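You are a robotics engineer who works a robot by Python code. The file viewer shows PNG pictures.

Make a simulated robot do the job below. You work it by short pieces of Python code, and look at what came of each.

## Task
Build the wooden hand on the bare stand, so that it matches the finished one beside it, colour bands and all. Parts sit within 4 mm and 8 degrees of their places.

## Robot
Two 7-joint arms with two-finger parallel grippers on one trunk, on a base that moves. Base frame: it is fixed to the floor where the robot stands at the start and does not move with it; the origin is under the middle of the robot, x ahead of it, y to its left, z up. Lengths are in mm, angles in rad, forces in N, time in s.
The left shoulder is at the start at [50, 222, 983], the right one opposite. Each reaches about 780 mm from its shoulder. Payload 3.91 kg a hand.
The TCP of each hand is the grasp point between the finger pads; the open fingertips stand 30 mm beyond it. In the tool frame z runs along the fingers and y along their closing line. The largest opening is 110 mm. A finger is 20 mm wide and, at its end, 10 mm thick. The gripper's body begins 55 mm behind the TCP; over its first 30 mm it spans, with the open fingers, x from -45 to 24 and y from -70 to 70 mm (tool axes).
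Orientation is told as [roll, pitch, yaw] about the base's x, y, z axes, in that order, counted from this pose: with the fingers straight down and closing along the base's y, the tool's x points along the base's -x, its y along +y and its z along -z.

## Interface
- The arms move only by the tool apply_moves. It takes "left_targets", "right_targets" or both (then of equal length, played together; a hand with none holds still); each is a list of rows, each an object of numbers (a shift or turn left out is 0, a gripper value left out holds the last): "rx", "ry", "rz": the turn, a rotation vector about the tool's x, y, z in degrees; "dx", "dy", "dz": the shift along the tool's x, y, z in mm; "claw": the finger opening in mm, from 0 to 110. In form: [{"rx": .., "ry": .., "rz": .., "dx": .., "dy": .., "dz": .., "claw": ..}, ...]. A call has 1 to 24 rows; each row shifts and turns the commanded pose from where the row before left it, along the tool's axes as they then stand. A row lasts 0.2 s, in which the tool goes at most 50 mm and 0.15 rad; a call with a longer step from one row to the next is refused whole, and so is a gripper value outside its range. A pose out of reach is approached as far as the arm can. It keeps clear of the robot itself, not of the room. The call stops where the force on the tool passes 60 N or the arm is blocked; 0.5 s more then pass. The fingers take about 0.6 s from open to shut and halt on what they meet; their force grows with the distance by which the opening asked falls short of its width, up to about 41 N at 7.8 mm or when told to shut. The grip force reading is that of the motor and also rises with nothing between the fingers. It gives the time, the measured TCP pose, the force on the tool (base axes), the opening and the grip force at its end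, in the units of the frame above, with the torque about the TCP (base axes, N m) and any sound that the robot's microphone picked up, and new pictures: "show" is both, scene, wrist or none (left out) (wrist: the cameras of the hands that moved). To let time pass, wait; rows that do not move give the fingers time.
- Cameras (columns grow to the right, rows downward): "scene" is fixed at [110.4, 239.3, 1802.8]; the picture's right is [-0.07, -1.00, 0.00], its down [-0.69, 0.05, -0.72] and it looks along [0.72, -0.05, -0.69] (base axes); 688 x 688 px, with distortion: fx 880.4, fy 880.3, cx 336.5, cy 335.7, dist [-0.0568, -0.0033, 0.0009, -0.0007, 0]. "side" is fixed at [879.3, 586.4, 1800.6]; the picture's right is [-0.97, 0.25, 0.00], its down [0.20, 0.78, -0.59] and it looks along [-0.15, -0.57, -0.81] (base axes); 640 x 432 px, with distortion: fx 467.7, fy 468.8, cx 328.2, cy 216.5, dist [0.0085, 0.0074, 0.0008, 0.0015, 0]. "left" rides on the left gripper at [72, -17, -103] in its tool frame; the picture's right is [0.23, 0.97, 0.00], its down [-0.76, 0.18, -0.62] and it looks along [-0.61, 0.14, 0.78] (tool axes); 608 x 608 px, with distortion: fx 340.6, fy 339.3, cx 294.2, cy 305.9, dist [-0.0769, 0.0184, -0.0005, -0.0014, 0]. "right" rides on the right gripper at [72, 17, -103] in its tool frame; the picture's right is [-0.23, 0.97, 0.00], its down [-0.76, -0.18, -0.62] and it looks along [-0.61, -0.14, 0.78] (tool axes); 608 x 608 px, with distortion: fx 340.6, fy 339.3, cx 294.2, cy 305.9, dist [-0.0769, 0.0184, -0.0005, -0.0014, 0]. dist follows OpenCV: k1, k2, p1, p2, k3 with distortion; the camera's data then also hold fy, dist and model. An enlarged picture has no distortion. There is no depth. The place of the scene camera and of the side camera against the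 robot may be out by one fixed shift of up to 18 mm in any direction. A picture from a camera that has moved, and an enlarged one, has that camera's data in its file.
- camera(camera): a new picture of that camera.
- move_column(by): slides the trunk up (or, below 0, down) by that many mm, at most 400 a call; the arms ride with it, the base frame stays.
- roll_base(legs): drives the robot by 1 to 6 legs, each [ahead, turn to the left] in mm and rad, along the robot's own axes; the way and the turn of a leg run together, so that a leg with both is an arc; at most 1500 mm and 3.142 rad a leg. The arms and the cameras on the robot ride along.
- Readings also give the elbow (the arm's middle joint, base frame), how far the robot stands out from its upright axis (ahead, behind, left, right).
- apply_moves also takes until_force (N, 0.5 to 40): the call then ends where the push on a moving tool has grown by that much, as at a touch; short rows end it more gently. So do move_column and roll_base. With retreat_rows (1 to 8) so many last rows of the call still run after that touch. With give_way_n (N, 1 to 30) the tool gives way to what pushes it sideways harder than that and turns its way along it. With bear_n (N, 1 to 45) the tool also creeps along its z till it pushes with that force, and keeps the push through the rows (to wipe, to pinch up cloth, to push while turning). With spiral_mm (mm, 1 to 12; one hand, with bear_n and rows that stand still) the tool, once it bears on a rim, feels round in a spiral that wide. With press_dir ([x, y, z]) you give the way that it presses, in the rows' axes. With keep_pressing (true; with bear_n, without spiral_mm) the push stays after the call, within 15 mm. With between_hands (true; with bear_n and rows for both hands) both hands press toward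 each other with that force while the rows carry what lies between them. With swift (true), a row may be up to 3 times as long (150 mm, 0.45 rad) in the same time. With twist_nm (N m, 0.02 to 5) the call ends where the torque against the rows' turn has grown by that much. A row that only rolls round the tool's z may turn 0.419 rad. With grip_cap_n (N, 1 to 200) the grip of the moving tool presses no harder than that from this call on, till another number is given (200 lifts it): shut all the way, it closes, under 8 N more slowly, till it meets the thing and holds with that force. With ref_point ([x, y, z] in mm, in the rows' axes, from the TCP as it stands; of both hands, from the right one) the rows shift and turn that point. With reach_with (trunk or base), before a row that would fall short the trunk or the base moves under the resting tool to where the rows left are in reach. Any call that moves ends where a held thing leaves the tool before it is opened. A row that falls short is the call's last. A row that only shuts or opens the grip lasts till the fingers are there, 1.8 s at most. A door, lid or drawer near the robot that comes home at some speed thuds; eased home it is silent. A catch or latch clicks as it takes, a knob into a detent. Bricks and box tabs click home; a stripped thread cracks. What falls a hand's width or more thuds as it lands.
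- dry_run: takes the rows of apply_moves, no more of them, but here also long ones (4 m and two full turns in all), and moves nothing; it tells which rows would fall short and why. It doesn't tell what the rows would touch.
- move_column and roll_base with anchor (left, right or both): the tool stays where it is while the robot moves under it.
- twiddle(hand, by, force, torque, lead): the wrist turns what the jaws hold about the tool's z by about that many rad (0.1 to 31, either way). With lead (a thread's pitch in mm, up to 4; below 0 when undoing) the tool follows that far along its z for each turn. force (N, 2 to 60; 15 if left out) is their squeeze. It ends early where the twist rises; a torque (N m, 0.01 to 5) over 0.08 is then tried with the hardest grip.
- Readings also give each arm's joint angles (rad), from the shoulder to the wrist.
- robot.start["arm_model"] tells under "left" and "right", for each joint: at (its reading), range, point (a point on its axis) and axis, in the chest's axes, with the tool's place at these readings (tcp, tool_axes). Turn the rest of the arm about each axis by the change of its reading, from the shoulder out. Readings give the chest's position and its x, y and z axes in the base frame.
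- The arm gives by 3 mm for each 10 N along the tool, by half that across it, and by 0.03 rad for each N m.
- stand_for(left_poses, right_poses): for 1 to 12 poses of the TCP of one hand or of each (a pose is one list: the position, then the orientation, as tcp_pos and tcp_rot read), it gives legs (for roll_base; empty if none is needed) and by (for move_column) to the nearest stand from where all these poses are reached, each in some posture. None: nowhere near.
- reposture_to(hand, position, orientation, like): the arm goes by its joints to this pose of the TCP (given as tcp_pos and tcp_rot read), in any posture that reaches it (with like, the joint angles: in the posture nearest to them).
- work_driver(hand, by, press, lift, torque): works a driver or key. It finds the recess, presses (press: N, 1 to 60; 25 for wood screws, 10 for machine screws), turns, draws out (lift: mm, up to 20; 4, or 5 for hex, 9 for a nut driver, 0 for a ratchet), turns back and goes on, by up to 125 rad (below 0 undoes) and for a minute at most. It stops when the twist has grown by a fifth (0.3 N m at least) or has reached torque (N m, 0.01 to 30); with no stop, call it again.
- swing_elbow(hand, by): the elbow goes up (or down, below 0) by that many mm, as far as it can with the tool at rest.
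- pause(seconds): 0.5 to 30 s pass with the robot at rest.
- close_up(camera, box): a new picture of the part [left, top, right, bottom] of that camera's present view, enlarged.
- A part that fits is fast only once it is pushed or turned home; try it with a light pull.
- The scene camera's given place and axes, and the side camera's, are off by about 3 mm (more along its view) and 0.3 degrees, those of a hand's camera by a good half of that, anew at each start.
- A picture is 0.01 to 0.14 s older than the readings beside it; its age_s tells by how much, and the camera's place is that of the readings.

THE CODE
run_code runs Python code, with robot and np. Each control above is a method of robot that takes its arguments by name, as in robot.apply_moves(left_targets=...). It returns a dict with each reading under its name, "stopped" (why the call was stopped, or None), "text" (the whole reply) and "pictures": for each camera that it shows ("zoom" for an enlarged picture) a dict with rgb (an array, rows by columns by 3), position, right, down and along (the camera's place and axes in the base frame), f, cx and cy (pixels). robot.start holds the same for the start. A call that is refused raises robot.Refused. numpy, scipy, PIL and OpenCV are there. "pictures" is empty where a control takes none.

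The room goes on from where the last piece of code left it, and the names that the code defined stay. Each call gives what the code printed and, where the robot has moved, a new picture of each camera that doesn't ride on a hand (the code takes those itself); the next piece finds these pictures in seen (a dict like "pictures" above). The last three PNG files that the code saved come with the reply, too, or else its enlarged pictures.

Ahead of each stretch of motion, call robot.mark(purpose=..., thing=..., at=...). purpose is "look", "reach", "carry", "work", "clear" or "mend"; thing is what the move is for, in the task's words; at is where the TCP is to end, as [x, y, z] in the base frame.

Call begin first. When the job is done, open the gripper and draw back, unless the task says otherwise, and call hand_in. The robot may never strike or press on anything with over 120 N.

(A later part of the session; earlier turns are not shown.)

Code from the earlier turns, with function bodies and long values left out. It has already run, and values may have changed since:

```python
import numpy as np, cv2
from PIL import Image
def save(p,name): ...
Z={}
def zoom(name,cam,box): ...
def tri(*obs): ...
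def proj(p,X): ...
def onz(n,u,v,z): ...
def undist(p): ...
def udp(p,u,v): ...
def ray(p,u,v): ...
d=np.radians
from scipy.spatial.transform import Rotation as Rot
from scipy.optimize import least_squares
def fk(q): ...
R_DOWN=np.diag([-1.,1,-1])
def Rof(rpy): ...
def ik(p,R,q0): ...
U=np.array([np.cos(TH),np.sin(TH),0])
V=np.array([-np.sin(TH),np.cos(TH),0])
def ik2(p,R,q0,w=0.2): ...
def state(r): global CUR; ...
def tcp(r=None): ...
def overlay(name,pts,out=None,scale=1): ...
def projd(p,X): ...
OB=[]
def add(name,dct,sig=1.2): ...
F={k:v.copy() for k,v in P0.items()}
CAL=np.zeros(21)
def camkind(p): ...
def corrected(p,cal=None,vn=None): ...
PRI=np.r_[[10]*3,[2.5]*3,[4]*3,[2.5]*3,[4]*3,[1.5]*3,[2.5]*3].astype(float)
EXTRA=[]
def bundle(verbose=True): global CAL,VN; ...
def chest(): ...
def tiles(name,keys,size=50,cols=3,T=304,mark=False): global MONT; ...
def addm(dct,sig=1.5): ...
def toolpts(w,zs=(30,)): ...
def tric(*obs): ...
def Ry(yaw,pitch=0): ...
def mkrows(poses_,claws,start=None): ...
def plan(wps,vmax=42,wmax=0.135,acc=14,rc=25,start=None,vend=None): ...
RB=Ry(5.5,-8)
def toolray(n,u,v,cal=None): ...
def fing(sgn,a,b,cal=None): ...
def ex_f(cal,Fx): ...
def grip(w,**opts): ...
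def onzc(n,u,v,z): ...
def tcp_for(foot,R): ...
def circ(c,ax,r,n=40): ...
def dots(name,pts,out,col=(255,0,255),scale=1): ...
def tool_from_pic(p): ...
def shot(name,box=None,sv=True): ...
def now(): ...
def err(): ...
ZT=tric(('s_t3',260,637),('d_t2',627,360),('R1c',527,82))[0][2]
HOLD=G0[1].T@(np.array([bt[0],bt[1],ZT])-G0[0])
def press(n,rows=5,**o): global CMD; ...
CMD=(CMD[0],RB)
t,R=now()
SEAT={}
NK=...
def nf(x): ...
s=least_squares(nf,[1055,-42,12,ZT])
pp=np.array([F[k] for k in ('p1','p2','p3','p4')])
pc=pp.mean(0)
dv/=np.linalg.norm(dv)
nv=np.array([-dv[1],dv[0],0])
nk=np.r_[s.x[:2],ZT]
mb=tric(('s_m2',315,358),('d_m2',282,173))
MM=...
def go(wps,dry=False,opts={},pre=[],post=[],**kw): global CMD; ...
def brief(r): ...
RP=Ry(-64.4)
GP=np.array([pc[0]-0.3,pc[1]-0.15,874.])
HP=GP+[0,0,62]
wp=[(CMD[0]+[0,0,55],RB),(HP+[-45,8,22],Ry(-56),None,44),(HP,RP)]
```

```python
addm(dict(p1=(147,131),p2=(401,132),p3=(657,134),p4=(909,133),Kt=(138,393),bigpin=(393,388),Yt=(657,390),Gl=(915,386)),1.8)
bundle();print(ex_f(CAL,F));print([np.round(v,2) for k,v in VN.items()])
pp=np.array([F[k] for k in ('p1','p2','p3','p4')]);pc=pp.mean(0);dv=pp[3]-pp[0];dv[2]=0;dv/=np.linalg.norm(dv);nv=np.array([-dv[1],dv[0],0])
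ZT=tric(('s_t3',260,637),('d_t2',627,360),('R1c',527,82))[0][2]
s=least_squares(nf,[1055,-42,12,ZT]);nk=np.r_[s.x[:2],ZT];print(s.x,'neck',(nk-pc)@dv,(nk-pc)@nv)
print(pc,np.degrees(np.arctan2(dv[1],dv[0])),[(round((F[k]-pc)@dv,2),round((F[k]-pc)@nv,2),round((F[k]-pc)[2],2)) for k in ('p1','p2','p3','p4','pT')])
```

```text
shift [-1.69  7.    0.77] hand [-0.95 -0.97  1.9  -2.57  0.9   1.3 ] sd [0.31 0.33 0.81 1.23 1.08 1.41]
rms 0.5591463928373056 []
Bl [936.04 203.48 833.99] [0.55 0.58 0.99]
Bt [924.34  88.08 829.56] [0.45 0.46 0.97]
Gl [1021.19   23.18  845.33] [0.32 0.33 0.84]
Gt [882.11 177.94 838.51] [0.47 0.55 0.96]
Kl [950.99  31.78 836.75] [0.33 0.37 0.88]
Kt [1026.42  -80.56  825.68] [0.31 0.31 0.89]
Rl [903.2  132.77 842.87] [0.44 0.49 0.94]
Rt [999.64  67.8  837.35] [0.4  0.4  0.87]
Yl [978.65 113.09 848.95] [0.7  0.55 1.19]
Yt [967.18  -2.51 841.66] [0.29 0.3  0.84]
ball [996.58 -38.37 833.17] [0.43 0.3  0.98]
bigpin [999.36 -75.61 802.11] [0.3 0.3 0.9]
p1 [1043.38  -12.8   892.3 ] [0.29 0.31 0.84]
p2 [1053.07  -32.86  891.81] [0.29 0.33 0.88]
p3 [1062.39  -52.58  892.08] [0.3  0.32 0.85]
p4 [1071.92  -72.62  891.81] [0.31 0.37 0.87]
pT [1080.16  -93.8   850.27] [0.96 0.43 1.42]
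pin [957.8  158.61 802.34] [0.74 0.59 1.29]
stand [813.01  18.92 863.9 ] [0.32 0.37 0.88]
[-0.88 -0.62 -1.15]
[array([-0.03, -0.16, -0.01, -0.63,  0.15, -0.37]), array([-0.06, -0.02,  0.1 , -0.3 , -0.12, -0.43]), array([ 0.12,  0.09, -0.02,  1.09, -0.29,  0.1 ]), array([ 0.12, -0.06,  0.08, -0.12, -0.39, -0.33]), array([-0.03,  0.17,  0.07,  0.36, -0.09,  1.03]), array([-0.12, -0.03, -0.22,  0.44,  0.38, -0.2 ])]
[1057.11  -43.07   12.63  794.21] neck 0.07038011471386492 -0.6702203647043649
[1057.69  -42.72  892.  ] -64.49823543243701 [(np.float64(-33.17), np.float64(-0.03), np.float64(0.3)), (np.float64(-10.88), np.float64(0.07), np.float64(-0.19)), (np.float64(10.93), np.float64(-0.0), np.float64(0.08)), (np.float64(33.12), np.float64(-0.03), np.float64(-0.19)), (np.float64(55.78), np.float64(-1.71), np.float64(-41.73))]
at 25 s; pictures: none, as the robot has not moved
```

```python
def resync():
    global CMD
    t,R=now();CMD=(t,R)
resync()
RP=Ry(-64.5)
GP=np.r_[(pc*0.6+nk*0.4)[:2],872.]
go([(GP,RP,18)])
grip(0)
shot('R10',sv=False);overlay('R10',F)
tiles('R10',['p1','p2','Kt','bigpin'],cols=2,T=400,size=60)
```

```text
t 26.0 tcp [1056.85  -41.28  872.82] rpy [  0.11  -0.12 -64.72] err [-0.61  1.58  0.82] F [-0.1, 0.1, -0.2] T [0.0, -0.06, -0.01] w 44.0 0.1 stopped None
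t 26.5 tcp [1056.77  -41.39  872.93] rpy [  0.13  -0.13 -64.73] err [-0.69  1.47  0.93] F [-0.6, 0.3, -0.5] T [-0.01, 0.01, 0.0] w 25.3 40.9 stopped None
   > right_mean force: [0.23, -0.39, 0.01]
pred {'p1': (198, 203), 'p2': (602, 202), 'Kt': (201, 602), 'bigpin': (602, 600)}
at 27 s; pictures: scene, side, R10_o.png, R10_m.png
```

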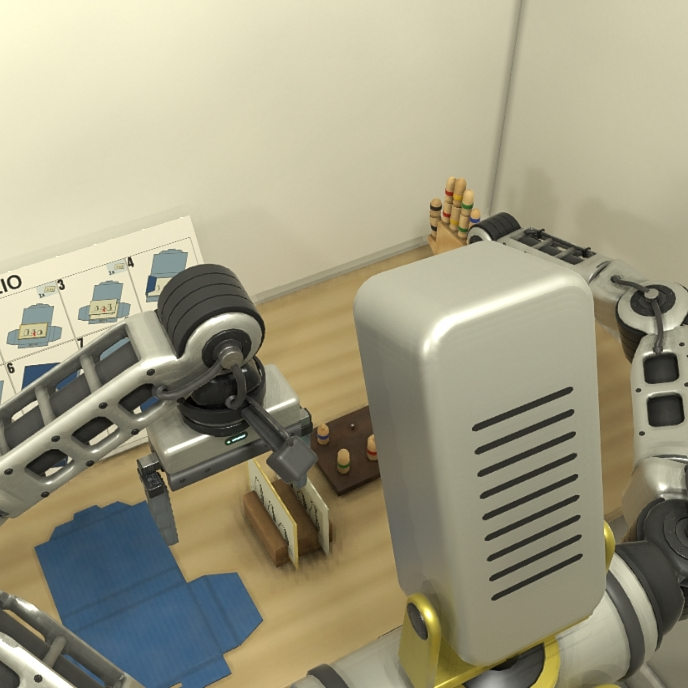

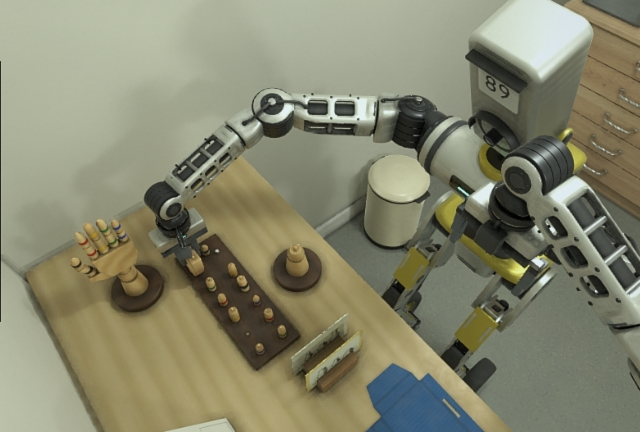

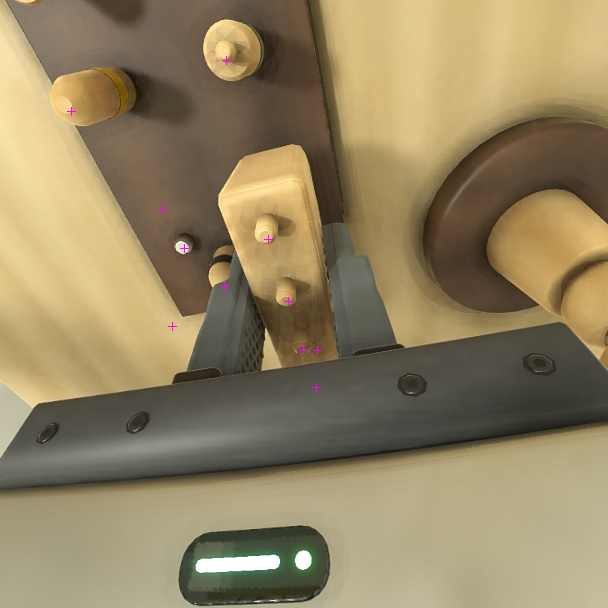

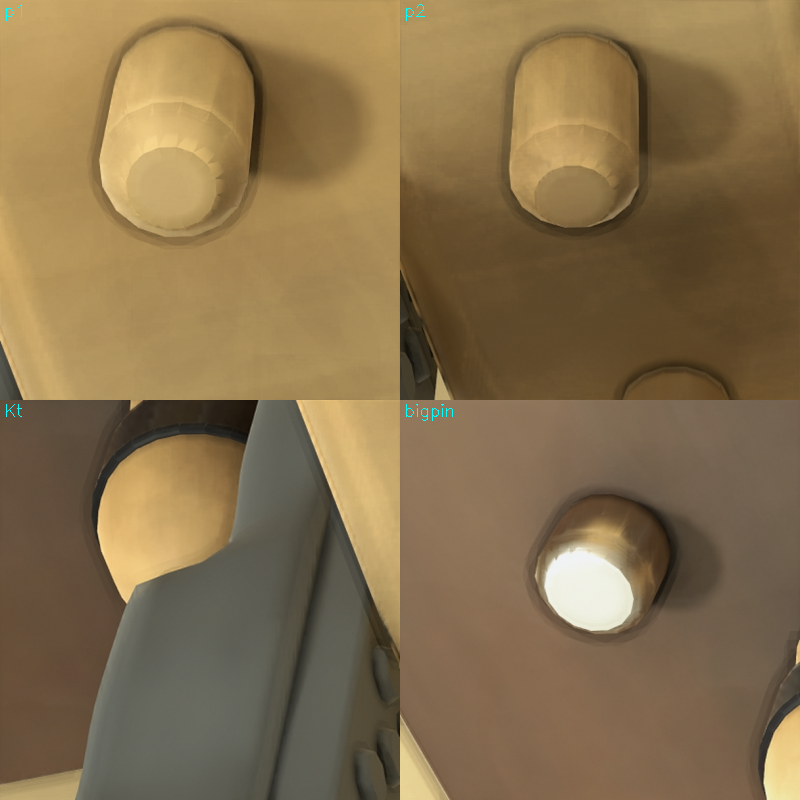

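```python
def bundle(verbose=True):
    global CAL,VN,VID
    keys=sorted({o[0] for o in OB});names=sorted({o[1] for o in OB})
    vid={n:tuple(np.round(Z[n]['tcp'][0],1)) for n in names if 'tcp' in Z[n]}
    vs=sorted(set(vid.values()));nk=len(keys)
    def unpack(x): return x[:21],{k:x[21+3*i:24+3*i] for i,k in enumerate(keys)},{v:x[21+3*nk+6*i:27+3*nk+6*i] for i,v in enumerate(vs)}
    def f(x):
        cal,Fx,vn=unpack(x);C={n:corrected(Z[n],cal,vn[vid[n]] if n in vid else None) for n in names}
        res=[(projd(C[n],Fx[k])-(u,v))/s for k,n,u,v,s in OB]
        ex=[np.atleast_1d(e(cal,Fx)) for e in EXTRA]
        return np.concatenate(res+[cal/PRI]+[vn[v]/np.array([.5,.5,.5,1.5,1.5,1.5]) for v in vs]+ex)
    x0=np.concatenate([CAL]+[F[k] for k in keys]+[np.zeros(6*len(vs))])
    s=least_squares(f,x0,method='lm');cal,Fx,VN=unpack(s.x);CAL=cal.copy()
    sd=np.sqrt(np.diag(np.linalg.inv(s.jac.T@s.jac)))
    for k in keys:F[k]=Fx[k].copy()
    if verbose:
        print('shift',CAL[:3],'hand',CAL[15:],'sd',sd[15:21])
        rr=s.fun[:2*len(OB)].reshape(-1,2)
        print('rms',np.sqrt((rr**2).mean()),[(o[0],o[1],np.round(x,1)) for o,x in zip(OB,rr) if np.linalg.norm(x)>2.5])
        for i,k in enumerate(keys):
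            if verbose is True or k in verbose: print(k,F[k],sd[21+3*i:24+3*i])
addm(dict(p1=(172,187),p2=(574,196),bigpin=(590,591)),3)
bundle();print(ex_f(CAL,F));print([np.round(v,2) for k,v in VN.items()])
def intool(n,u,v,z):
    o,dd=toolray(n,u,v);return o+dd*(z-o[2])/dd[2]
for z in (-18,-19,-20):
    a=intool('R10_p1',172,187,z);b=intool('R10_p2',174,196,z);print(z,a,b,np.linalg.norm(a-b))
```

```text
shift [-1.89  6.44  0.58] hand [-0.77 -0.52  1.81 -1.86  1.03  0.08] sd [0.35 0.41 0.83 1.53 1.42 1.67]
rms 0.5279865492463304 []
Bl [935.46 203.78 834.2 ] [0.64 0.68 1.08]
Bt [923.89  88.44 829.79] [0.53 0.54 1.05]
Gl [1020.8    23.66  845.51] [0.42 0.42 0.92]
Gt [881.58 178.18 838.72] [0.57 0.66 1.05]
Kl [950.64  32.2  836.92] [0.42 0.45 0.95]
Kt [1026.14  -79.96  825.84] [0.41 0.41 0.97]
Rl [902.71 133.06 843.09] [0.53 0.58 1.03]
Rt [999.21  68.25 837.5 ] [0.49 0.49 0.95]
Yl [978.17 113.49 849.12] [0.75 0.63 1.25]
Yt [966.89  -2.05 841.82] [0.38 0.39 0.91]
ball [996.31 -37.84 833.34] [0.5  0.39 1.05]
bigpin [999.15 -75.05 802.23] [0.38 0.39 0.97]
p1 [1043.05  -12.21  892.38] [0.39 0.4  0.91]
p2 [1052.61  -32.24  892.24] [0.4  0.43 0.92]
p3 [1062.04  -51.92  892.22] [0.41 0.42 0.91]
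p4 [1071.58  -71.93  891.91] [0.43 0.46 0.94]
pT [1080.08  -93.17  850.28] [1.02 0.51 1.48]
pin [957.27 158.96 802.54] [0.8  0.67 1.36]
stand [812.7   19.14 864.19] [0.42 0.48 0.99]
[-0.45 -0.75 -0.29]
[array([-0.03, -0.43,  0.  , -0.61,  0.05, -0.36]), array([-0.14,  0.22,  0.25, -0.21, -0.47, -0.81]), array([ 0.32,  0.1 , -0.03,  1.51,  0.14,  0.11]), array([ 0.12, -0.05,  0.24, -0.12, -0.23, -0.2 ]), array([-0.01,  0.32,  0.12,  0.18, -0.06,  1.24]), array([ 0.47, -0.15, -0.04, -0.48, -0.02,  0.53]), array([-0.73, -0.02, -0.54,  0.94,  0.47, -0.5 ])]
-18 [ 31.91  -0.56 -18.  ] [  9.28  -0.59 -18.  ] 22.625769899529285
-19 [ 32.38  -0.35 -19.  ] [ 10.03  -0.38 -19.  ] 22.35380100949562
-20 [ 32.85  -0.15 -20.  ] [ 10.77  -0.18 -20.  ] 22.081832119461957
at 27 s; pictures: none, as the robot has not moved
```

```python
ZT=tric(('s_t3',260,637),('d_t2',627,360),('R1c',527,82))[0][2]
PALMH=np.mean([F[k][2] for k in ('p1','p2','p3','p4')])-ZT;print(ZT,PALMH)
HOLD=np.array([-0.3,-0.1,PALMH-20.0])
F['ballS']=np.r_[F['stand'][:2],F['stand'][2]-12+(F['ball'][2]-ZT)];print(F['ballS'],onzc('R8_ballS',203,199,F['ballS'][2]))
YAW=24.2;RH=Ry(YAW)
H=tcp_for(F['ballS']+[0,0,12],RH);print(H)
c0=CMD[0]
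wp=[(c0+[0,0,14],RP,7),(c0+[0,0,95],RP),(H+[22,-6,16],Ry(YAW-5)),(H,RH)]
go(wp,dry=True,rc=30)
robot.mark(purpose='carry',thing='palm',at=list(H-[0,0,24]))
go(wp,rc=30)
shot('R11',sv=False);overlay('R11',F);zoom('d_11','side',[255,200,345,295])
```

```text
794.0264681384747 98.1615700088712
[812.7   19.14 891.51] [812.64  19.27 891.51]
[812.39  19.11 981.67]
18 every row is in reach
t 30.5 tcp [811.65  21.49 981.44] rpy [-0.15  0.01 24.15] err [-0.73  2.38 -0.23] F [-0.8, 0.6, -2.2] T [0.02, 0.01, 0.02] w 25.3 41.0 stopped None
at 30 s; pictures: scene, side, R11_o.png, d_11.png
```

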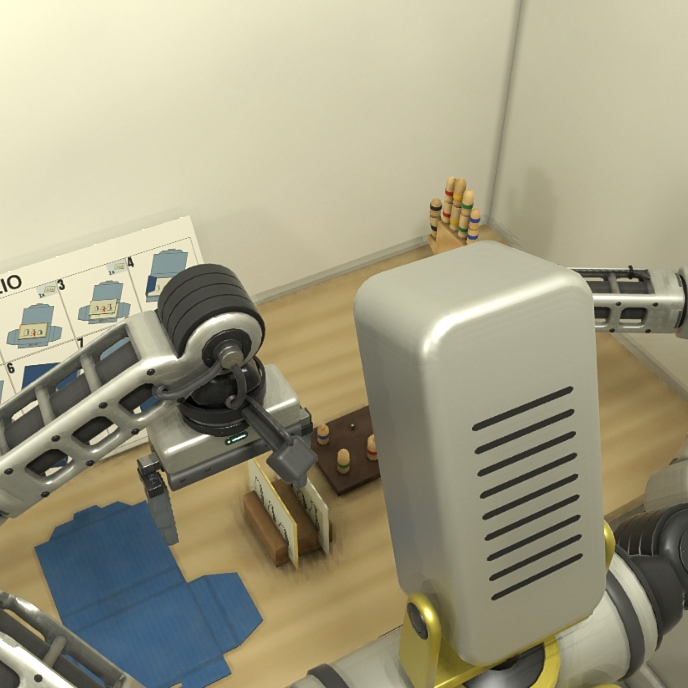

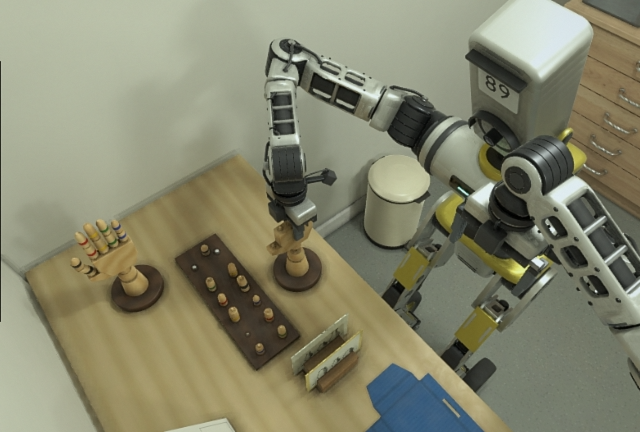

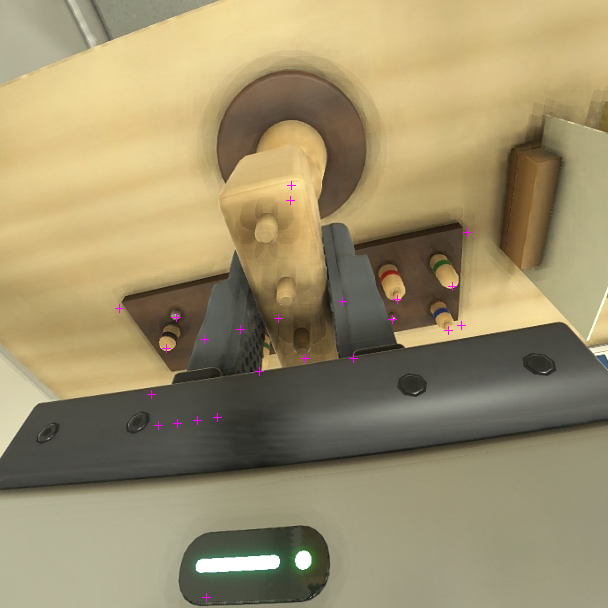

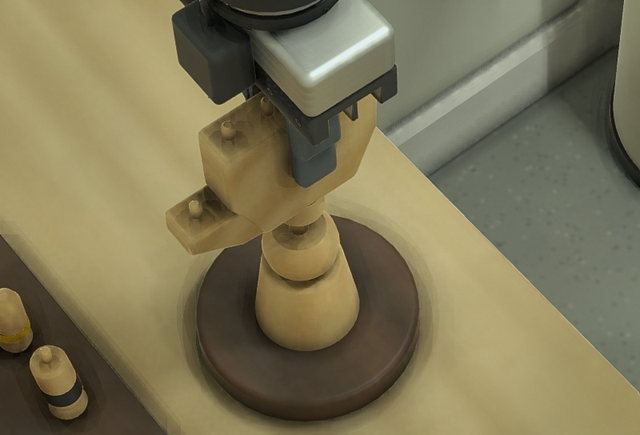

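```python
from scipy.ndimage import map_coordinates, gaussian_filter
def edges(name,c,r,angs,w=3.0,sgn=-1,P=None):
    p=P or corrected(Z[name]);g=gaussian_filter(p['rgb'].astype(float).sum(2),0.8);out=[]
    for a in angs:
        e_=np.array([np.cos(a),np.sin(a),0]);rs=np.linspace(r-w,r+w,121)
        q=np.array([projd(p,c+x*e_) for x in rs])
        if q.min()<2 or q.max()>g.shape[0]-3: continue
        v=map_coordinates(g,[q[:,1],q[:,0]],order=1);dv_=sgn*np.gradient(gaussian_filter(v,2));i=np.argmax(dv_)
        out.append(q[i])
    return np.array(out)
shot('R11z',[210,62,375,227],False)
c=np.r_[F['stand'][:2],801.]
EG={}
for n,a0 in [('R11z',204),('R8z',185),('R5',185),('R1b',260)]:
    EG[n]=edges(n,c,27.5,d(np.arange(a0-65,a0+66,5)),w=5)
for z in (798,801,804):
  for n in EG:
    X=np.array([onzc(n,u,v,z) for u,v in EG[n]])[:,:2]
    s=least_squares(lambda x:np.linalg.norm(X-x[:2],axis=1)-x[2],[812,19,27],loss='soft_l1',f_scale=0.2);print(z,n,s.x,np.round(np.median(abs(s.fun)),2))
im=Z['R11z']['rgb'].copy()
for q in EG['R11z']: cv2.circle(im,(int(q[0]),int(q[1])),1,(255,0,255),-1)
Image.fromarray(im).save('e.png')
tiles('R11',['Kt','bigpin','Rl','Gt','Bl',('g1',now()[0]+now()[1]@np.array([32.7,-0.1,-20]))],cols=3,T=304,size=44)
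print(CUR['right_tcp_pos'])
```

```text
798 R11z [813.14  19.28  28.14] 0.03
798 R8z [814.06  19.14  28.4 ] 0.04
798 R5 [814.35  19.36  28.27] 0.06
798 R1b [813.35  21.71  28.43] 0.11
801 R11z [812.36  19.15  27.84] 0.03
801 R8z [812.52  19.29  27.93] 0.03
801 R5 [813.1   19.48  27.89] 0.06
801 R1b [813.18  20.35  28.25] 0.11
804 R11z [811.59  19.03  27.54] 0.03
804 R8z [810.97  19.43  27.46] 0.03
804 R5 [811.85  19.59  27.52] 0.06
804 R1b [813.01  18.99  28.06] 0.11
pred {'Kt': (156, 154), 'bigpin': (458, 148), 'Rl': (759, 153), 'Gt': (148, 459), 'Bl': (455, 453)}
[811.5, 20.9, 980.9]
at 30 s; pictures: e.png, R11_m.png
```

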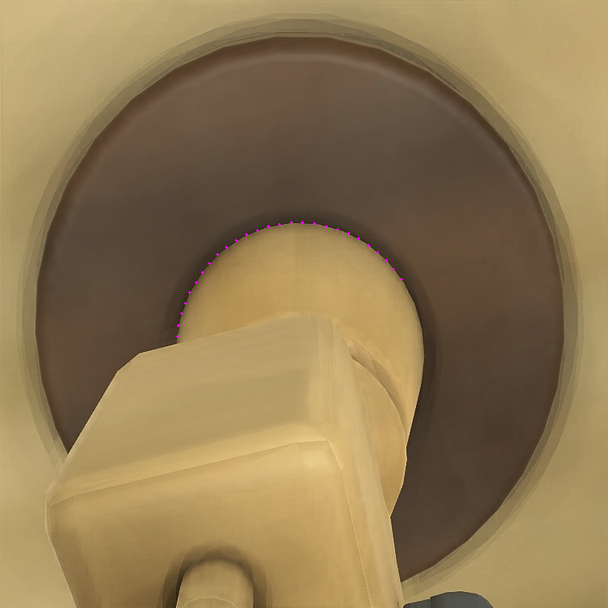

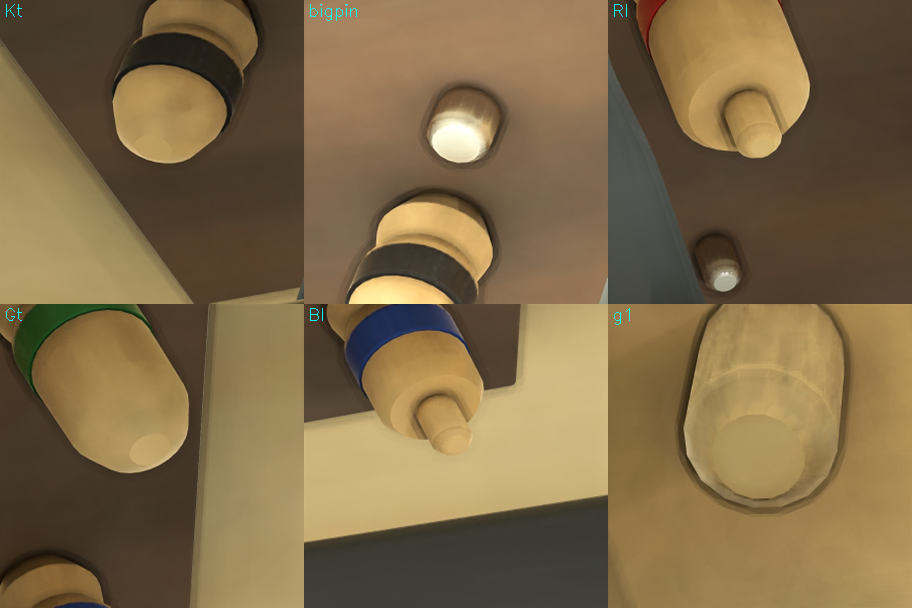

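```python
addm(dict(Kt=(153,149),bigpin=(456,146),Rl=(760,146),Gt=(150,450),Bl=(454,444)),2)
resync();t,R=now();foot=t+R@HOLD
tgt=np.array([812.35,19.2,F['ballS'][2]]);print('foot-peg',foot-tgt)
go([(t+(tgt+[0,0,1.5]-foot),RH,8)],vend=4)
robot.mark(purpose='work',thing='palm',at=list(tcp_for(tgt-[0,0,12],RH)))
press(18,rows=6)
t,R=now();print('foot-peg',t+R@HOLD-tgt);zoom('d_12','side',[255,205,345,295])
```

```text
foot-peg [-0.31  2.13 11.77]
t 31.3 tcp [812.32  17.65 972.04] rpy [ 0.19 -0.24 24.09] err [ 0.36 -1.71  0.88] F [-0.1, 0.5, -1.1] T [-0.03, 0.01, -0.02] w 25.3 41.0 stopped None
t 32.6 tcp [812.41  18.7  957.66] rpy [ 0.02 -0.29 24.16] err [0. 0. 0.] F [0.1, -2.1, 16.8] T [-0.25, 0.13, 0.01] w 25.3 40.9 stopped None
   > right_mean force: [0.17, -0.9, 7.98]
   > heard: snap
foot-peg [  0.72  -0.28 -12.01]
at 33 s; pictures: scene, side, d_12.png
```

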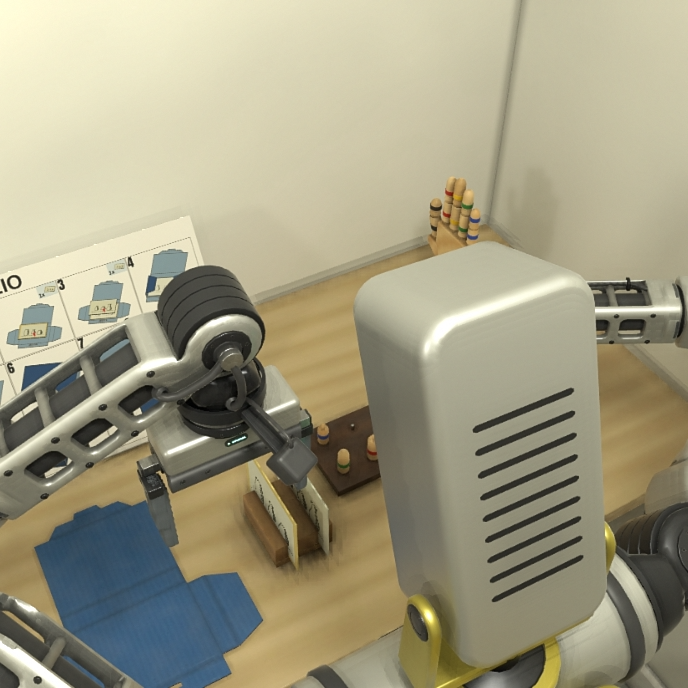

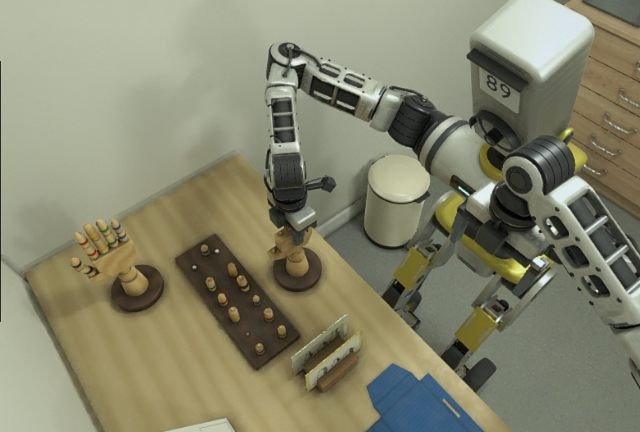

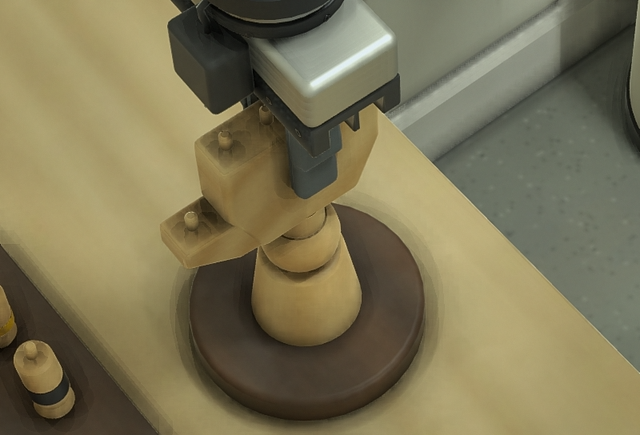

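```python
print(CUR['right_joint angles'],CUR['right_elbow'],CUR['chest position'])
for uv in [(38,403),(565,322)]:
    o,dd=toolray('R3',*uv);print('rail corner',o+dd*(24-o[0])/dd[0])
p=zoom('d_arm','side',[255,30,435,250])
c,Rc=chest();pp_,RR,pts=fk(np.array(CUR['right_joint angles']));pts=pts@Rc.T+c
print(Rc@pp_+c,now()[0]);print(pts)
t,R=now()
D=[x for x in pts]+circ(t-R[:,2]*130,R[:,2],38)+circ(pts[5],R[:,2],45)+circ((pts[4]+pts[5])/2,pts[5]-pts[4],38)+circ(t+R@np.array([80,19,-113]),corrected(p)['along'],22)
dots('d_arm',D,'d_arm_o',scale=2)
```

```text
[2.039, 1.086, -1.955, 2.133, 1.766, -1.485, 1.023] [755.8, -264.1, 1169.1] [376.3, 84.1, 1103.7]
rail corner [ 24.   -52.98 -57.88]
rail corner [ 24.    53.93 -58.73]
[811.83  17.87 957.87] [812.41  18.7  957.66]
[[ 488.96  -37.18 1103.83]
 [ 516.49  -95.39 1103.87]
 [ 583.82 -150.95 1122.75]
 [ 753.48 -265.04 1167.47]
 [ 785.07 -176.27 1163.9 ]
 [ 810.66   17.25 1147.87]
 [ 811.04   17.36 1092.87]]
at 33 s; pictures: d_arm.png, d_arm_o.png
```

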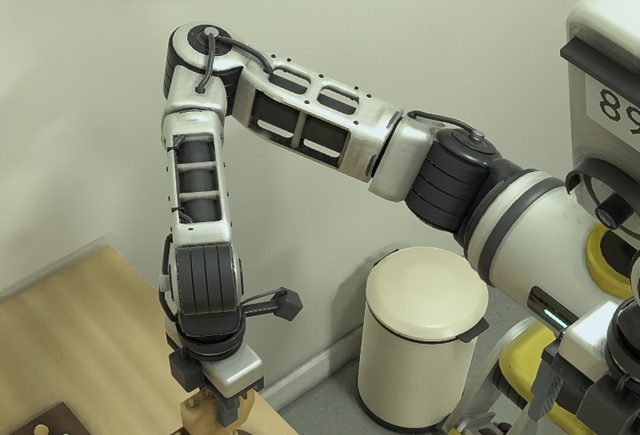

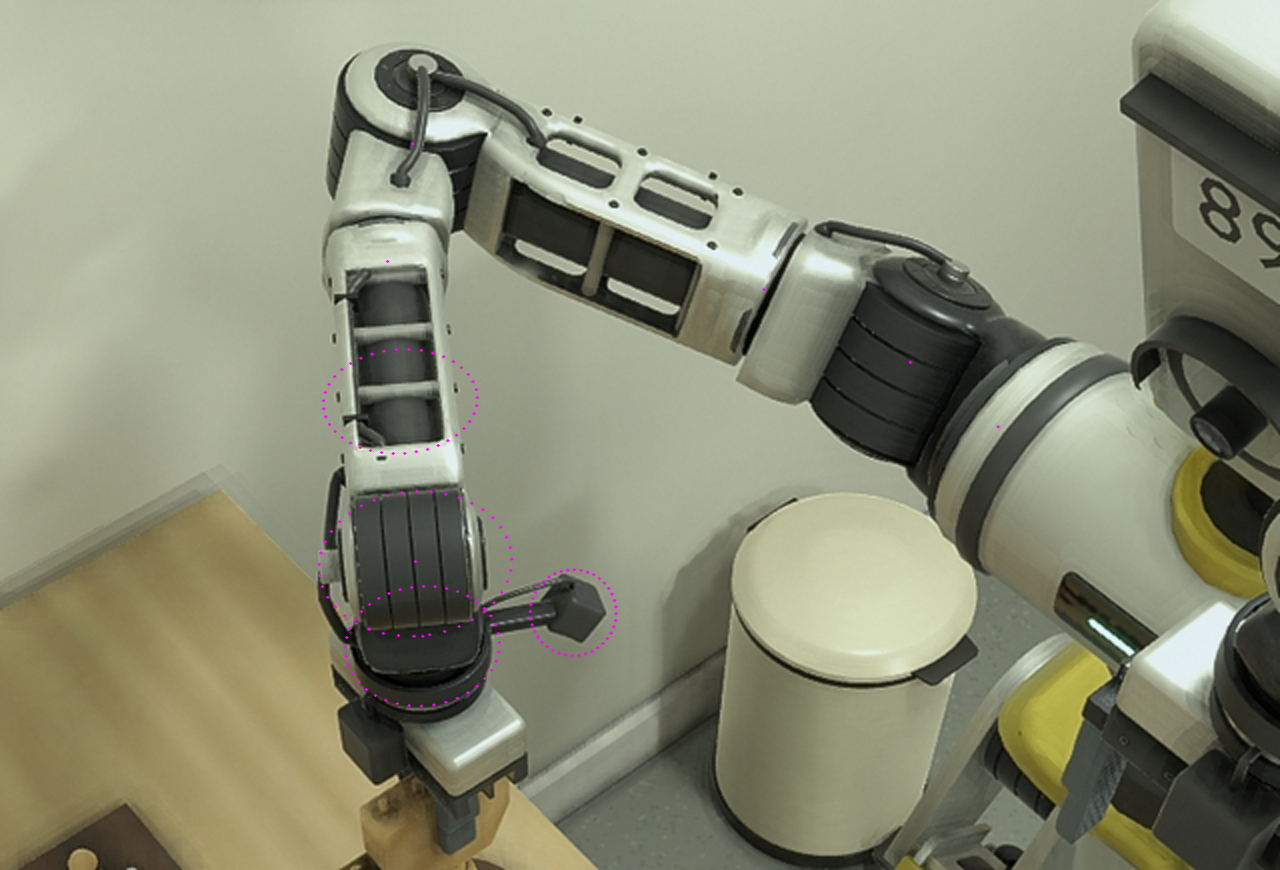

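```python
bundle(['Kl','Kt','Rl','Gt','Bl','Bt','Yl','Yt','Rt','Gl'])
ZT=tric(('s_t3',260,637),('d_t2',627,360),('R1c',527,82))[0][2]
AX=np.r_[F['stand'][:2],0];DU=np.array([np.cos(d(YAW)),np.sin(d(YAW)),0]);DV=np.array([-DU[1],DU[0],0]);EZ=np.array([0,0,1.])
ZP=F['ballS'][2]-12+PALMH     # palm peg tops
OFF=dict(B=-33,G=-11,Y=11,R=33,K=55.8)
HT={k:F[k][2]-ZT for k in ['Kl','Kt','Rl','Rt','Yl','Yt','Gl','Gt','Bl','Bt']};print({k:round(v,1) for k,v in HT.items()},ZT,ZP)
PEG=8.0
def pegtop(k):
    f=k[0];p=AX+DU*OFF[f]+EZ*(ZP-(41.8 if f=='K' else 0))
    if k[1]=='t': p=p+EZ*(HT[f+'l']-PEG)+(DU*12.3 if f=='K' else 0)
    return p
PLACED=[]
def obstacles(placed,skip=None):
    O=[]
    def seg(a,b,r,n):
        for s_ in np.linspace(0,1,max(2,int(np.linalg.norm(a-b)/4))): O.append((a+(b-a)*s_,r,n))
    for x in np.linspace(-31,31,9): seg(AX+DU*x+EZ*(ZP-21),AX+DU*x+EZ*905,14.5,'palm')
    seg(AX+DU*59+EZ*(ZP-61),AX+DU*30+EZ*910,12,'ledge');seg(AX+EZ*810,AX+EZ*860,28,'stand')
    for f in OFF: O.append((pegtop(f+'l')-EZ*3,3.5,'peg'))
    for k in HT:
        if k==skip: continue
        if k in placed:
            a=pegtop(k)-EZ*PEG;b=a+EZ*HT[k]+(DU*12.3 if k=='Kl' else 0)
        else:
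            b=F[k].copy();a=np.r_[b[:2],ZT]
            if k=='Kl': a=a-12.3*np.array([np.cos(d(-64.4)),np.sin(d(-64.4)),0])
        seg(a+EZ*8,b-EZ*8,10,k)
    for k in MM: seg(MM[k]-EZ*8,np.r_[MM[k][:2],880],15,'model')
    seg(np.array([871,268,897.]),np.array([743,207,895.]),3,'card')
    return np.array([o[0] for o in O]),np.array([o[1] for o in O]),[o[2] for o in O]
def dbox(P,lo_,hi_): return np.linalg.norm(np.maximum(np.maximum(np.array(lo_)-P,P-np.array(hi_)),0),axis=1)
def dseg(P,a,b):
    s_=np.clip((P-a)@(b-a)/((b-a)@(b-a)),0,1);return np.linalg.norm(P-a-s_[:,None]*(b-a),axis=1)
def ikq(p,R,q):
    c,Rc=chest();p=Rc.T@(p-c);R=Rc.T@R;q=q.copy()
    for it in range(12):
        pp_,RR,_=fk(q);e_=np.r_[p-pp_,300*Rot.from_matrix(R@RR.T).as_rotvec()]
        if np.linalg.norm(e_)<0.2: break
        J=np.zeros((6,7))
        for i in range(7):
            q2=q.copy();q2[i]+=1e-4;p2,R2,_=fk(q2);J[:,i]=np.r_[p2-pp_,300*Rot.from_matrix(R2@RR.T).as_rotvec()]/1e-4
        dq=np.linalg.pinv(J)@e_;q+=dq*min(1,0.3/np.abs(dq).max())
    return q
def clear(p,R,q,w,obs,held=0):
    P,r,n=obs;L=(P-p)@R;c,Rc=chest();pts=fk(q)[2]@Rc.T+c
    D=dict(fing=np.minimum.reduce([dbox(L,[-10,w/2,-55],[10,w/2+10,30]),dbox(L,[-10,-w/2-10,-55],[10,-w/2,30]),dbox(L,[-11,w/2,-55],[11,w/2+16,0]),dbox(L,[-11,-w/2-16,-55],[11,-w/2,0])]),
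      body=np.minimum(dbox(L,[-24,-55,-112],[24,55,-55]),dbox(L,[-45,-20,-105],[-24,20,-55])),
      cam=dseg(L,np.array([30,7,-122.]),np.array([80,19,-113.]))-21,wrist=dseg(L,np.array([0,0,-130.]),np.array([0,0,-190.]))-42,
      arm=dseg(P,pts[3],pts[5])-44)
    if held: D['held']=dseg(L,np.array([0,0,26.]),np.array([0,0,42.-held]))-10
    return {k:(round(float((v-r).min()),1),n[int(np.argmin(v-r))]) for k,v in D.items()}
def check(wps,w,skip=None,held=0,placed=None,**kw):
    ps,cs=plan(wps,**kw);q=np.array(CUR['right_joint angles']);obs=obstacles(PLACED if placed is None else placed,skip);best={}
    prev=CMD
    for (p,R) in ps:
        q=ikq(p,R,q)
        for s_ in (.5,1):
            for k,v in clear(prev[0]+(p-prev[0])*s_,R,q,w,obs,held).items():
                if k not in best or v[0]<best[k][0]: best[k]=v
        prev=(p,R)
    print(len(ps),'rows',best,'q',np.round(q,2));return best
qc=np.array(CUR['right_joint angles'])
for k in HT:
    for yaw in ([-64.5] if k=='Kl' else [24.2,0]):
        p=np.r_[F[k][:2],ZT+34];q=ikq(p,Ry(yaw),qc);c,Rc=chest();el=Rc@fk(q)[2][3]+c
        print(k,yaw,clear(p,Ry(yaw),q,32,obstacles([a for a in HT if a!=k],k)),np.round(q[2],2),np.round([el@U,el@V,el[2]]))
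```

```text
shift [-2.62  6.97  1.06] hand [-0.67 -0.65  1.72 -2.03  0.61 -0.32] sd [0.34 0.4  0.82 1.47 1.35 1.6 ]
rms 0.5279127421823819 []
Bl [935.26 203.81 833.95] [0.61 0.66 1.05]
Bt [923.73  88.42 829.72] [0.51 0.53 1.04]
Gl [1020.69   23.63  845.57] [0.41 0.41 0.92]
Gt [881.33 178.27 838.55] [0.55 0.63 1.04]
Kl [950.53  32.16 836.91] [0.41 0.44 0.95]
Kt [1026.06  -80.07  825.87] [0.4  0.4  0.96]
Rl [902.53 133.11 843.01] [0.51 0.56 1.01]
Rt [999.1   68.25 837.52] [0.48 0.48 0.94]
Yl [978.03 113.52 849.07] [0.74 0.62 1.24]
Yt [966.78  -2.11 841.86] [0.37 0.38 0.9 ]
{'Kl': np.float64(42.9), 'Kt': np.float64(31.9), 'Rl': np.float64(49.0), 'Rt': np.float64(43.5), 'Yl': np.float64(55.1), 'Yt': np.float64(47.9), 'Gl': np.float64(51.6), 'Gt': np.float64(44.5), 'Bl': np.float64(40.0), 'Bt': np.float64(35.7)} 794.0032619663644 977.6685309131127
Kl -64.5 {'fing': (50.6, 'ledge'), 'body': (15.5, 'ledge'), 'cam': (42.9, 'Kt'), 'wrist': (25.3, 'Kt'), 'arm': (27.6, 'Kt')} -2.08 [ 640. -515. 1125.]
Kt 24.2 {'fing': (117.1, 'model'), 'body': (83.2, 'model'), 'cam': (128.5, 'ledge'), 'wrist': (87.7, 'model'), 'arm': (85.7, 'model')} -2.04 [ 619. -535. 1110.]
Kt 0 {'fing': (113.4, 'model'), 'body': (81.2, 'model'), 'cam': (99.8, 'Kl'), 'wrist': (87.7, 'model'), 'arm': (85.7, 'model')} -2.05 [ 619. -535. 1111.]
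Rl 24.2 {'fing': (64.4, 'ledge'), 'body': (34.6, 'Kl'), 'cam': (49.5, 'Kl'), 'wrist': (38.6, 'Kl'), 'arm': (-26.5, 'Rt')} -2.01 [ 682. -459. 1122.]
Rl 0 {'fing': (59.6, 'ledge'), 'body': (25.0, 'ledge'), 'cam': (63.1, 'Kl'), 'wrist': (38.6, 'Kl'), 'arm': (-26.2, 'Rt')} -2.02 [ 682. -459. 1123.]
Rt 24.2 {'fing': (113.0, 'ledge'), 'body': (90.9, 'Kl'), 'cam': (18.2, 'Kl'), 'wrist': (74.3, 'Kl'), 'arm': (43.9, 'Kt')} -1.99 [ 676. -470. 1108.]
Rt 0 {'fing': (114.3, 'ledge'), 'body': (93.0, 'Kl'), 'cam': (32.8, 'Kl'), 'wrist': (74.3, 'Kl'), 'arm': (44.1, 'Kt')} -2.0 [ 676. -469. 1109.]
Yl 24.2 {'fing': (112.3, 'ledge'), 'body': (90.2, 'Kl'), 'cam': (29.0, 'Kl'), 'wrist': (71.0, 'Kl'), 'arm': (9.2, 'Rt')} -1.98 [ 689. -447. 1108.]
Yl 0 {'fing': (100.9, 'ledge'), 'body': (73.4, 'Kl'), 'cam': (60.3, 'Kl'), 'wrist': (71.0, 'Kl'), 'arm': (9.3, 'Rt')} -1.99 [ 690. -446. 1110.]
Yt 24.2 {'fing': (74.8, 'ledge'), 'body': (43.4, 'Kl'), 'cam': (31.4, 'palm'), 'wrist': (52.4, 'Kl'), 'arm': (54.4, 'Kt')} -2.04 [ 625. -529. 1119.]
Yt 0 {'fing': (84.5, 'ledge'), 'body': (61.8, 'Kl'), 'cam': (2.3, 'Kl'), 'wrist': (52.4, 'Kl'), 'arm': (54.4, 'Kt')} -2.05 [ 625. -529. 1120.]
Gl 24.2 {'fing': (112.7, 'model'), 'body': (87.9, 'model'), 'cam': (48.0, 'Kl'), 'wrist': (95.9, 'Kl'), 'arm': (67.4, 'Rt')} -1.99 [ 665. -486. 1106.]
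Gl 0 {'fing': (122.4, 'model'), 'body': (93.9, 'model'), 'cam': (38.7, 'Kl'), 'wrist': (95.9, 'Kl'), 'arm': (67.3, 'Rt')} -2.0 [ 665. -485. 1107.]
Gt 24.2 {'fing': (51.9, 'card'), 'body': (27.0, 'card'), 'cam': (55.1, 'card'), 'wrist': (60.2, 'card'), 'arm': (-27.2, 'Rt')} -1.99 [ 699. -426. 1120.]
Gt 0 {'fing': (50.6, 'card'), 'body': (22.5, 'card'), 'cam': (32.6, 'card'), 'wrist': (60.2, 'card'), 'arm': (-26.1, 'Rt')} -2.01 [ 699. -425. 1122.]
Bl 24.2 {'fing': (55.7, 'card'), 'body': (28.0, 'card'), 'cam': (54.7, 'card'), 'wrist': (64.4, 'card'), 'arm': (-22.3, 'Rt')} -1.96 [ 713. -386. 1104.]
Bl 0 {'fing': (60.8, 'card'), 'body': (38.3, 'card'), 'cam': (32.0, 'card'), 'wrist': (64.4, 'card'), 'arm': (-21.2, 'Rt')} -1.97 [ 713. -385. 1106.]
Bt 24.2 {'fing': (56.7, 'ledge'), 'body': (33.8, 'Kl'), 'cam': (2.2, 'Kl'), 'wrist': (12.3, 'Kl'), 'arm': (-4.6, 'Rt')} -2.03 [ 663. -488. 1121.]
Bt 0 {'fing': (46.8, 'ledge'), 'body': (21.4, 'ledge'), 'cam': (22.4, 'Kl'), 'wrist': (12.3, 'Kl'), 'arm': (-4.6, 'Rt')} -2.04 [ 663. -487. 1123.]
at 33 s; pictures: none, as the robot has not moved
```

```python
def ik3(p,R,q0,q3):
    c,Rc=chest();pl=Rc.T@(p-c);Rl_=Rc.T@R
    def f(q):
        pp_,RR,_=fk(q);return np.r_[pp_-pl,300*Rot.from_matrix(RR@Rl_.T).as_rotvec(),300*(q[2]-q3)]
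    return least_squares(f,q0).x
ORDER=['Kl','Bl','Rl','Yl','Gl','Kt','Bt','Gt','Rt','Yt']
PY=dict(Kl=-64.5,Bt=0)
for q3 in (-2.0,-2.25,-2.4):
    q=ik3(*now(),qc,q3);el=Rc@fk(q)[2][3]+c;print('q3',q3,'elbow now',el,np.round(q,2))
    for i,k in enumerate(ORDER):
        p=np.r_[F[k][:2],ZT+34];R=Ry(PY.get(k,24.2));q=ik3(p,R,qc,q3)
        cl=clear(p,R,q,32,obstacles(ORDER[:i],k));q2=ik3(pegtop(k)+EZ*60,RH,qc,q3)
        print('  ',k,cl['arm'],cl['cam'],cl['wrist'],np.round(q,2),np.round(q2,2))
```

```text
q3 -2.0 elbow now [ 753.12 -263.3  1173.18] [ 2.08  1.07 -2.    2.13  1.78 -1.46  1.01]
   Kl (60.8, 'peg') (53.5, 'ledge') (40.4, 'ledge') [ 1.66  0.84 -2.    1.47  1.67 -1.22  2.17] [ 2.12  0.93 -2.    1.86  1.89 -1.51  0.87]
   Bl (53.1, 'Kl') (54.7, 'card') (64.4, 'card') [ 1.62  0.31 -2.    1.09  1.82 -1.23  0.74] [ 2.35  1.09 -2.    2.17  2.01 -1.62  1.03]
   Rl (29.6, 'Kl') (49.5, 'Kl') (38.6, 'Kl') [ 1.66  0.59 -2.    1.5   1.68 -1.2   0.89] [ 2.25  0.95 -2.    1.91  1.97 -1.59  0.89]
   Yl (26.5, 'Rl') (29.0, 'Kl') (71.0, 'Kl') [ 1.63  0.54 -2.    1.15  1.79 -1.23  0.58] [ 2.28  1.   -2.    2.    1.98 -1.59  0.94]
   Gl (75.5, 'Rl') (48.0, 'Kl') (85.7, 'Rt') [ 1.62  0.69 -2.    1.06  1.81 -1.24  0.34] [ 2.32  1.05 -2.    2.08  1.99 -1.6   0.98]
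   Kt (85.7, 'model') (111.5, 'Yt') (87.7, 'model') [ 1.63  0.93 -2.    1.12  1.78 -1.24  0.17] [ 2.19  0.88 -2.    1.77  1.95 -1.56  0.82]
   Bt (2.3, 'Kt') (22.4, 'Kl') (12.3, 'Kl') [ 1.66  0.71 -2.    1.5   1.67 -1.21  1.2 ] [ 2.44  1.06 -2.    2.11  2.09 -1.67  1.  ]
   Gt (6.5, 'Rl') (55.1, 'card') (60.2, 'card') [ 1.66  0.46 -2.    1.45  1.71 -1.2   0.97] [ 2.42  1.   -2.    2.    2.09 -1.68  0.95]
   Rt (44.1, 'Kt') (18.2, 'Kl') (74.3, 'Kl') [ 1.62  0.63 -2.    1.13  1.79 -1.23  0.47] [ 2.34  0.92 -2.    1.84  2.06 -1.66  0.86]
   Yt (54.4, 'Kt') (31.4, 'palm') (52.4, 'Kl') [ 1.66  0.9  -2.    1.43  1.68 -1.22  0.52] [ 2.39  0.96 -2.    1.91  2.08 -1.68  0.9 ]
q3 -2.25 elbow now [ 745.57 -256.54 1206.54] [ 2.28  1.01 -2.25  2.13  1.85 -1.34  0.98]
   Kl (62.7, 'peg') (53.5, 'ledge') (40.4, 'ledge') [ 1.81  0.77 -2.25  1.47  1.82 -1.09  2.15] [ 2.31  0.86 -2.25  1.86  1.99 -1.38  0.82]
   Bl (68.6, 'Kl') (54.7, 'card') (64.4, 'card') [ 1.73  0.25 -2.25  1.09  2.05 -1.11  0.69] [ 2.56  1.03 -2.25  2.17  2.07 -1.51  0.97]
   Rl (38.0, 'Kl') (49.5, 'Kl') (38.6, 'Kl') [ 1.82  0.51 -2.25  1.5   1.86 -1.05  0.85] [ 2.44  0.88 -2.25  1.91  2.07 -1.46  0.83]
   Yl (33.3, 'Rl') (29.0, 'Kl') (71.0, 'Kl') [ 1.74  0.47 -2.25  1.15  2.   -1.11  0.54] [ 2.48  0.93 -2.25  2.    2.07 -1.47  0.88]
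   Gl (76.3, 'Rl') (48.0, 'Kl') (85.7, 'Rt') [ 1.73  0.64 -2.25  1.06  2.   -1.14  0.3 ] [ 2.52  0.98 -2.25  2.08  2.07 -1.49  0.93]
   Kt (85.7, 'model') (111.5, 'Yt') (87.7, 'model') [ 1.75  0.88 -2.25  1.12  1.94 -1.15  0.15] [ 2.36  0.81 -2.25  1.77  2.07 -1.44  0.76]
   Bt (6.6, 'Kt') (22.4, 'Kl') (12.3, 'Kl') [ 1.82  0.63 -2.25  1.5   1.84 -1.07  1.17] [ 2.64  0.99 -2.25  2.11  2.15 -1.56  0.94]
   Gt (26.6, 'Rl') (55.1, 'card') (60.2, 'card') [ 1.81  0.37 -2.25  1.45  1.91 -1.03  0.93] [ 2.62  0.94 -2.25  2.    2.17 -1.56  0.88]
   Rt (47.3, 'Kt') (18.2, 'Kl') (74.3, 'Kl') [ 1.74  0.57 -2.25  1.12  1.99 -1.12  0.43] [ 2.53  0.85 -2.25  1.84  2.16 -1.54  0.79]
   Yt (54.6, 'Kt') (31.4, 'palm') (52.4, 'Kl') [ 1.81  0.84 -2.25  1.43  1.82 -1.11  0.5 ] [ 2.58  0.89 -2.25  1.91  2.17 -1.56  0.83]
q3 -2.4 elbow now [ 739.08 -248.75 1230.04] [ 2.4   0.95 -2.4   2.13  1.9  -1.25  0.95]
   Kl (63.6, 'peg') (53.5, 'ledge') (40.4, 'ledge') [ 1.9   0.71 -2.4   1.47  1.93 -1.01  2.12] [ 2.41  0.79 -2.4   1.86  2.07 -1.29  0.77]
   Bl (77.2, 'Kl') (54.7, 'card') (64.4, 'card') [ 1.79  0.19 -2.4   1.09  2.21 -1.03  0.64] [ 2.68  0.97 -2.4   2.17  2.12 -1.43  0.92]
   Rl (42.5, 'Kl') (49.5, 'Kl') (38.6, 'Kl') [ 1.9   0.44 -2.4   1.5   2.   -0.95  0.81] [ 2.55  0.82 -2.4   1.91  2.14 -1.38  0.78]
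   Yl (37.2, 'Rl') (29.0, 'Kl') (71.0, 'Kl') [ 1.81  0.42 -2.4   1.15  2.14 -1.04  0.49] [ 2.59  0.87 -2.4   2.    2.13 -1.39  0.83]
   Gl (76.2, 'Rl') (48.0, 'Kl') (85.7, 'Rt') [ 1.79  0.59 -2.4   1.06  2.13 -1.08  0.27] [ 2.63  0.92 -2.4   2.08  2.12 -1.41  0.88]
   Kt (85.7, 'model') (111.5, 'Yt') (87.7, 'model') [ 1.82  0.84 -2.4   1.12  2.05 -1.09  0.12] [ 2.46  0.74 -2.4   1.77  2.16 -1.35  0.71]
   Bt (8.9, 'Kt') (22.4, 'Kl') (12.3, 'Kl') [ 1.9   0.57 -2.4   1.5   1.95 -0.98  1.14] [ 2.76  0.93 -2.4   2.11  2.21 -1.48  0.88]
   Gt (38.3, 'Rl') (55.1, 'card') (60.2, 'card') [ 1.89  0.3  -2.4   1.45  2.06 -0.93  0.87] [ 2.73  0.87 -2.4   2.    2.23 -1.49  0.82]
   Rt (48.9, 'Kt') (18.2, 'Kl') (74.3, 'Kl') [ 1.8   0.52 -2.4   1.12  2.12 -1.06  0.39] [ 2.63  0.78 -2.4   1.84  2.23 -1.46  0.73]
   Yt (54.6, 'Kt') (31.4, 'palm') (52.4, 'Kl') [ 1.89  0.79 -2.4   1.43  1.92 -1.03  0.47] [ 2.69  0.82 -2.4   1.91  2.24 -1.48  0.77]
at 33 s; pictures: none, as the robot has not moved
```

```python
import functools
KEYS=list(HT);YS={k:([-64.5] if k=='Kl' else [24.2,10,0,40]) for k in KEYS}
PC={};LC={}
for k in KEYS:
    p=np.r_[F[k][:2],ZT+34]
    for y in YS[k]:
        q=ik3(p,Ry(y),qc,-2.0)
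        for j in [None]+KEYS:
            if j!=k: PC[k,y,j]=min(v[0] for a,v in clear(p,Ry(y),q,32,obstacles([j],k)).items() if a!='fing')
    p=pegtop(k)+EZ*(34-PEG)+(DU*6 if k=='Kl' else 0);q=ik3(p,RH,qc,-2.0)
    for j in [None]+KEYS:
        if j!=k: LC[k,j]=min(v[0] for a,v in clear(p,RH,q,32,obstacles([j],k)).items() if a!='fing')
def cost(k,pl):
    by=max(YS[k],key=lambda y:min(30,min(PC[k,y,j] for j in [None]+list(pl))))
    return min(PC[k,by,j] for j in [None]+list(pl)),min(LC[k,j] for j in [None]+list(pl)),by
@functools.lru_cache(None)
def best(pl):
    if len(pl)==10: return 0,()
    o=[]
    for k in KEYS:
        if k in pl or (k[1]=='t' and k[0]+'l' not in pl): continue
        a,b,y=cost(k,pl);s_,rest=best(frozenset(pl|{k}))
        occl=sum(1 for j in pl if OFF[j[0]]<OFF[k[0]] and j[1]=='t' and k[1]=='l')
        o.append((s_+max(0,30-min(a,b))**2+20*occl,((k,a,b,y),)+rest))
    return min(o)
s_,seq=best(frozenset());print(s_)
for x in seq: print(x)
print()
for O_ in [['Kl','Bl','Bt','Rl','Gl','Gt','Yl','Kt','Rt','Yt'],['Kl','Gl','Bl','Gt','Bt','Rl','Yl','Kt','Rt','Yt']]:
    print([(k,)+cost(k,O_[:i]) for i,k in enumerate(O_)])
```

```text
915.4399999999999
('Bl', 31.2, 80.5, 10)
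('Gl', 43.5, 47.0, 24.2)
('Bt', 23.3, 67.4, 10)
('Kl', 15.5, 20.5, -64.5)
('Rl', 24.3, 39.6, 40)
('Yl', 26.5, 25.5, 24.2)
('Gt', 6.6, 62.9, 10)
('Kt', 53.2, 31.9, 24.2)
('Rt', 31.9, 43.8, 0)
('Yt', 31.4, 46.0, 24.2)

[('Kl', 15.5, 39.0, -64.5), ('Bl', 31.2, 80.5, 10), ('Bt', 12.3, 79.0, 10), ('Rl', 29.6, 41.2, 24.2), ('Gl', 43.5, 19.3, 24.2), ('Gt', 6.6, 62.9, 10), ('Yl', 26.5, -1.1, 24.2), ('Kt', 53.2, 31.9, 24.2), ('Rt', 31.9, 43.8, 0), ('Yt', 31.4, 46.0, 24.2)]
[('Kl', 15.5, 39.0, -64.5), ('Gl', 43.5, 80.5, 24.2), ('Bl', 29.3, 35.4, 10), ('Gt', 22.6, 79.0, 24.2), ('Bt', 12.3, 30.8, 10), ('Rl', 5.1, 11.9, 24.2), ('Yl', 26.5, -1.1, 24.2), ('Kt', 53.2, 31.9, 24.2), ('Rt', 31.9, 43.8, 0), ('Yt', 31.4, 46.0, 24.2)]
at 33 s; pictures: none, as the robot has not moved
```

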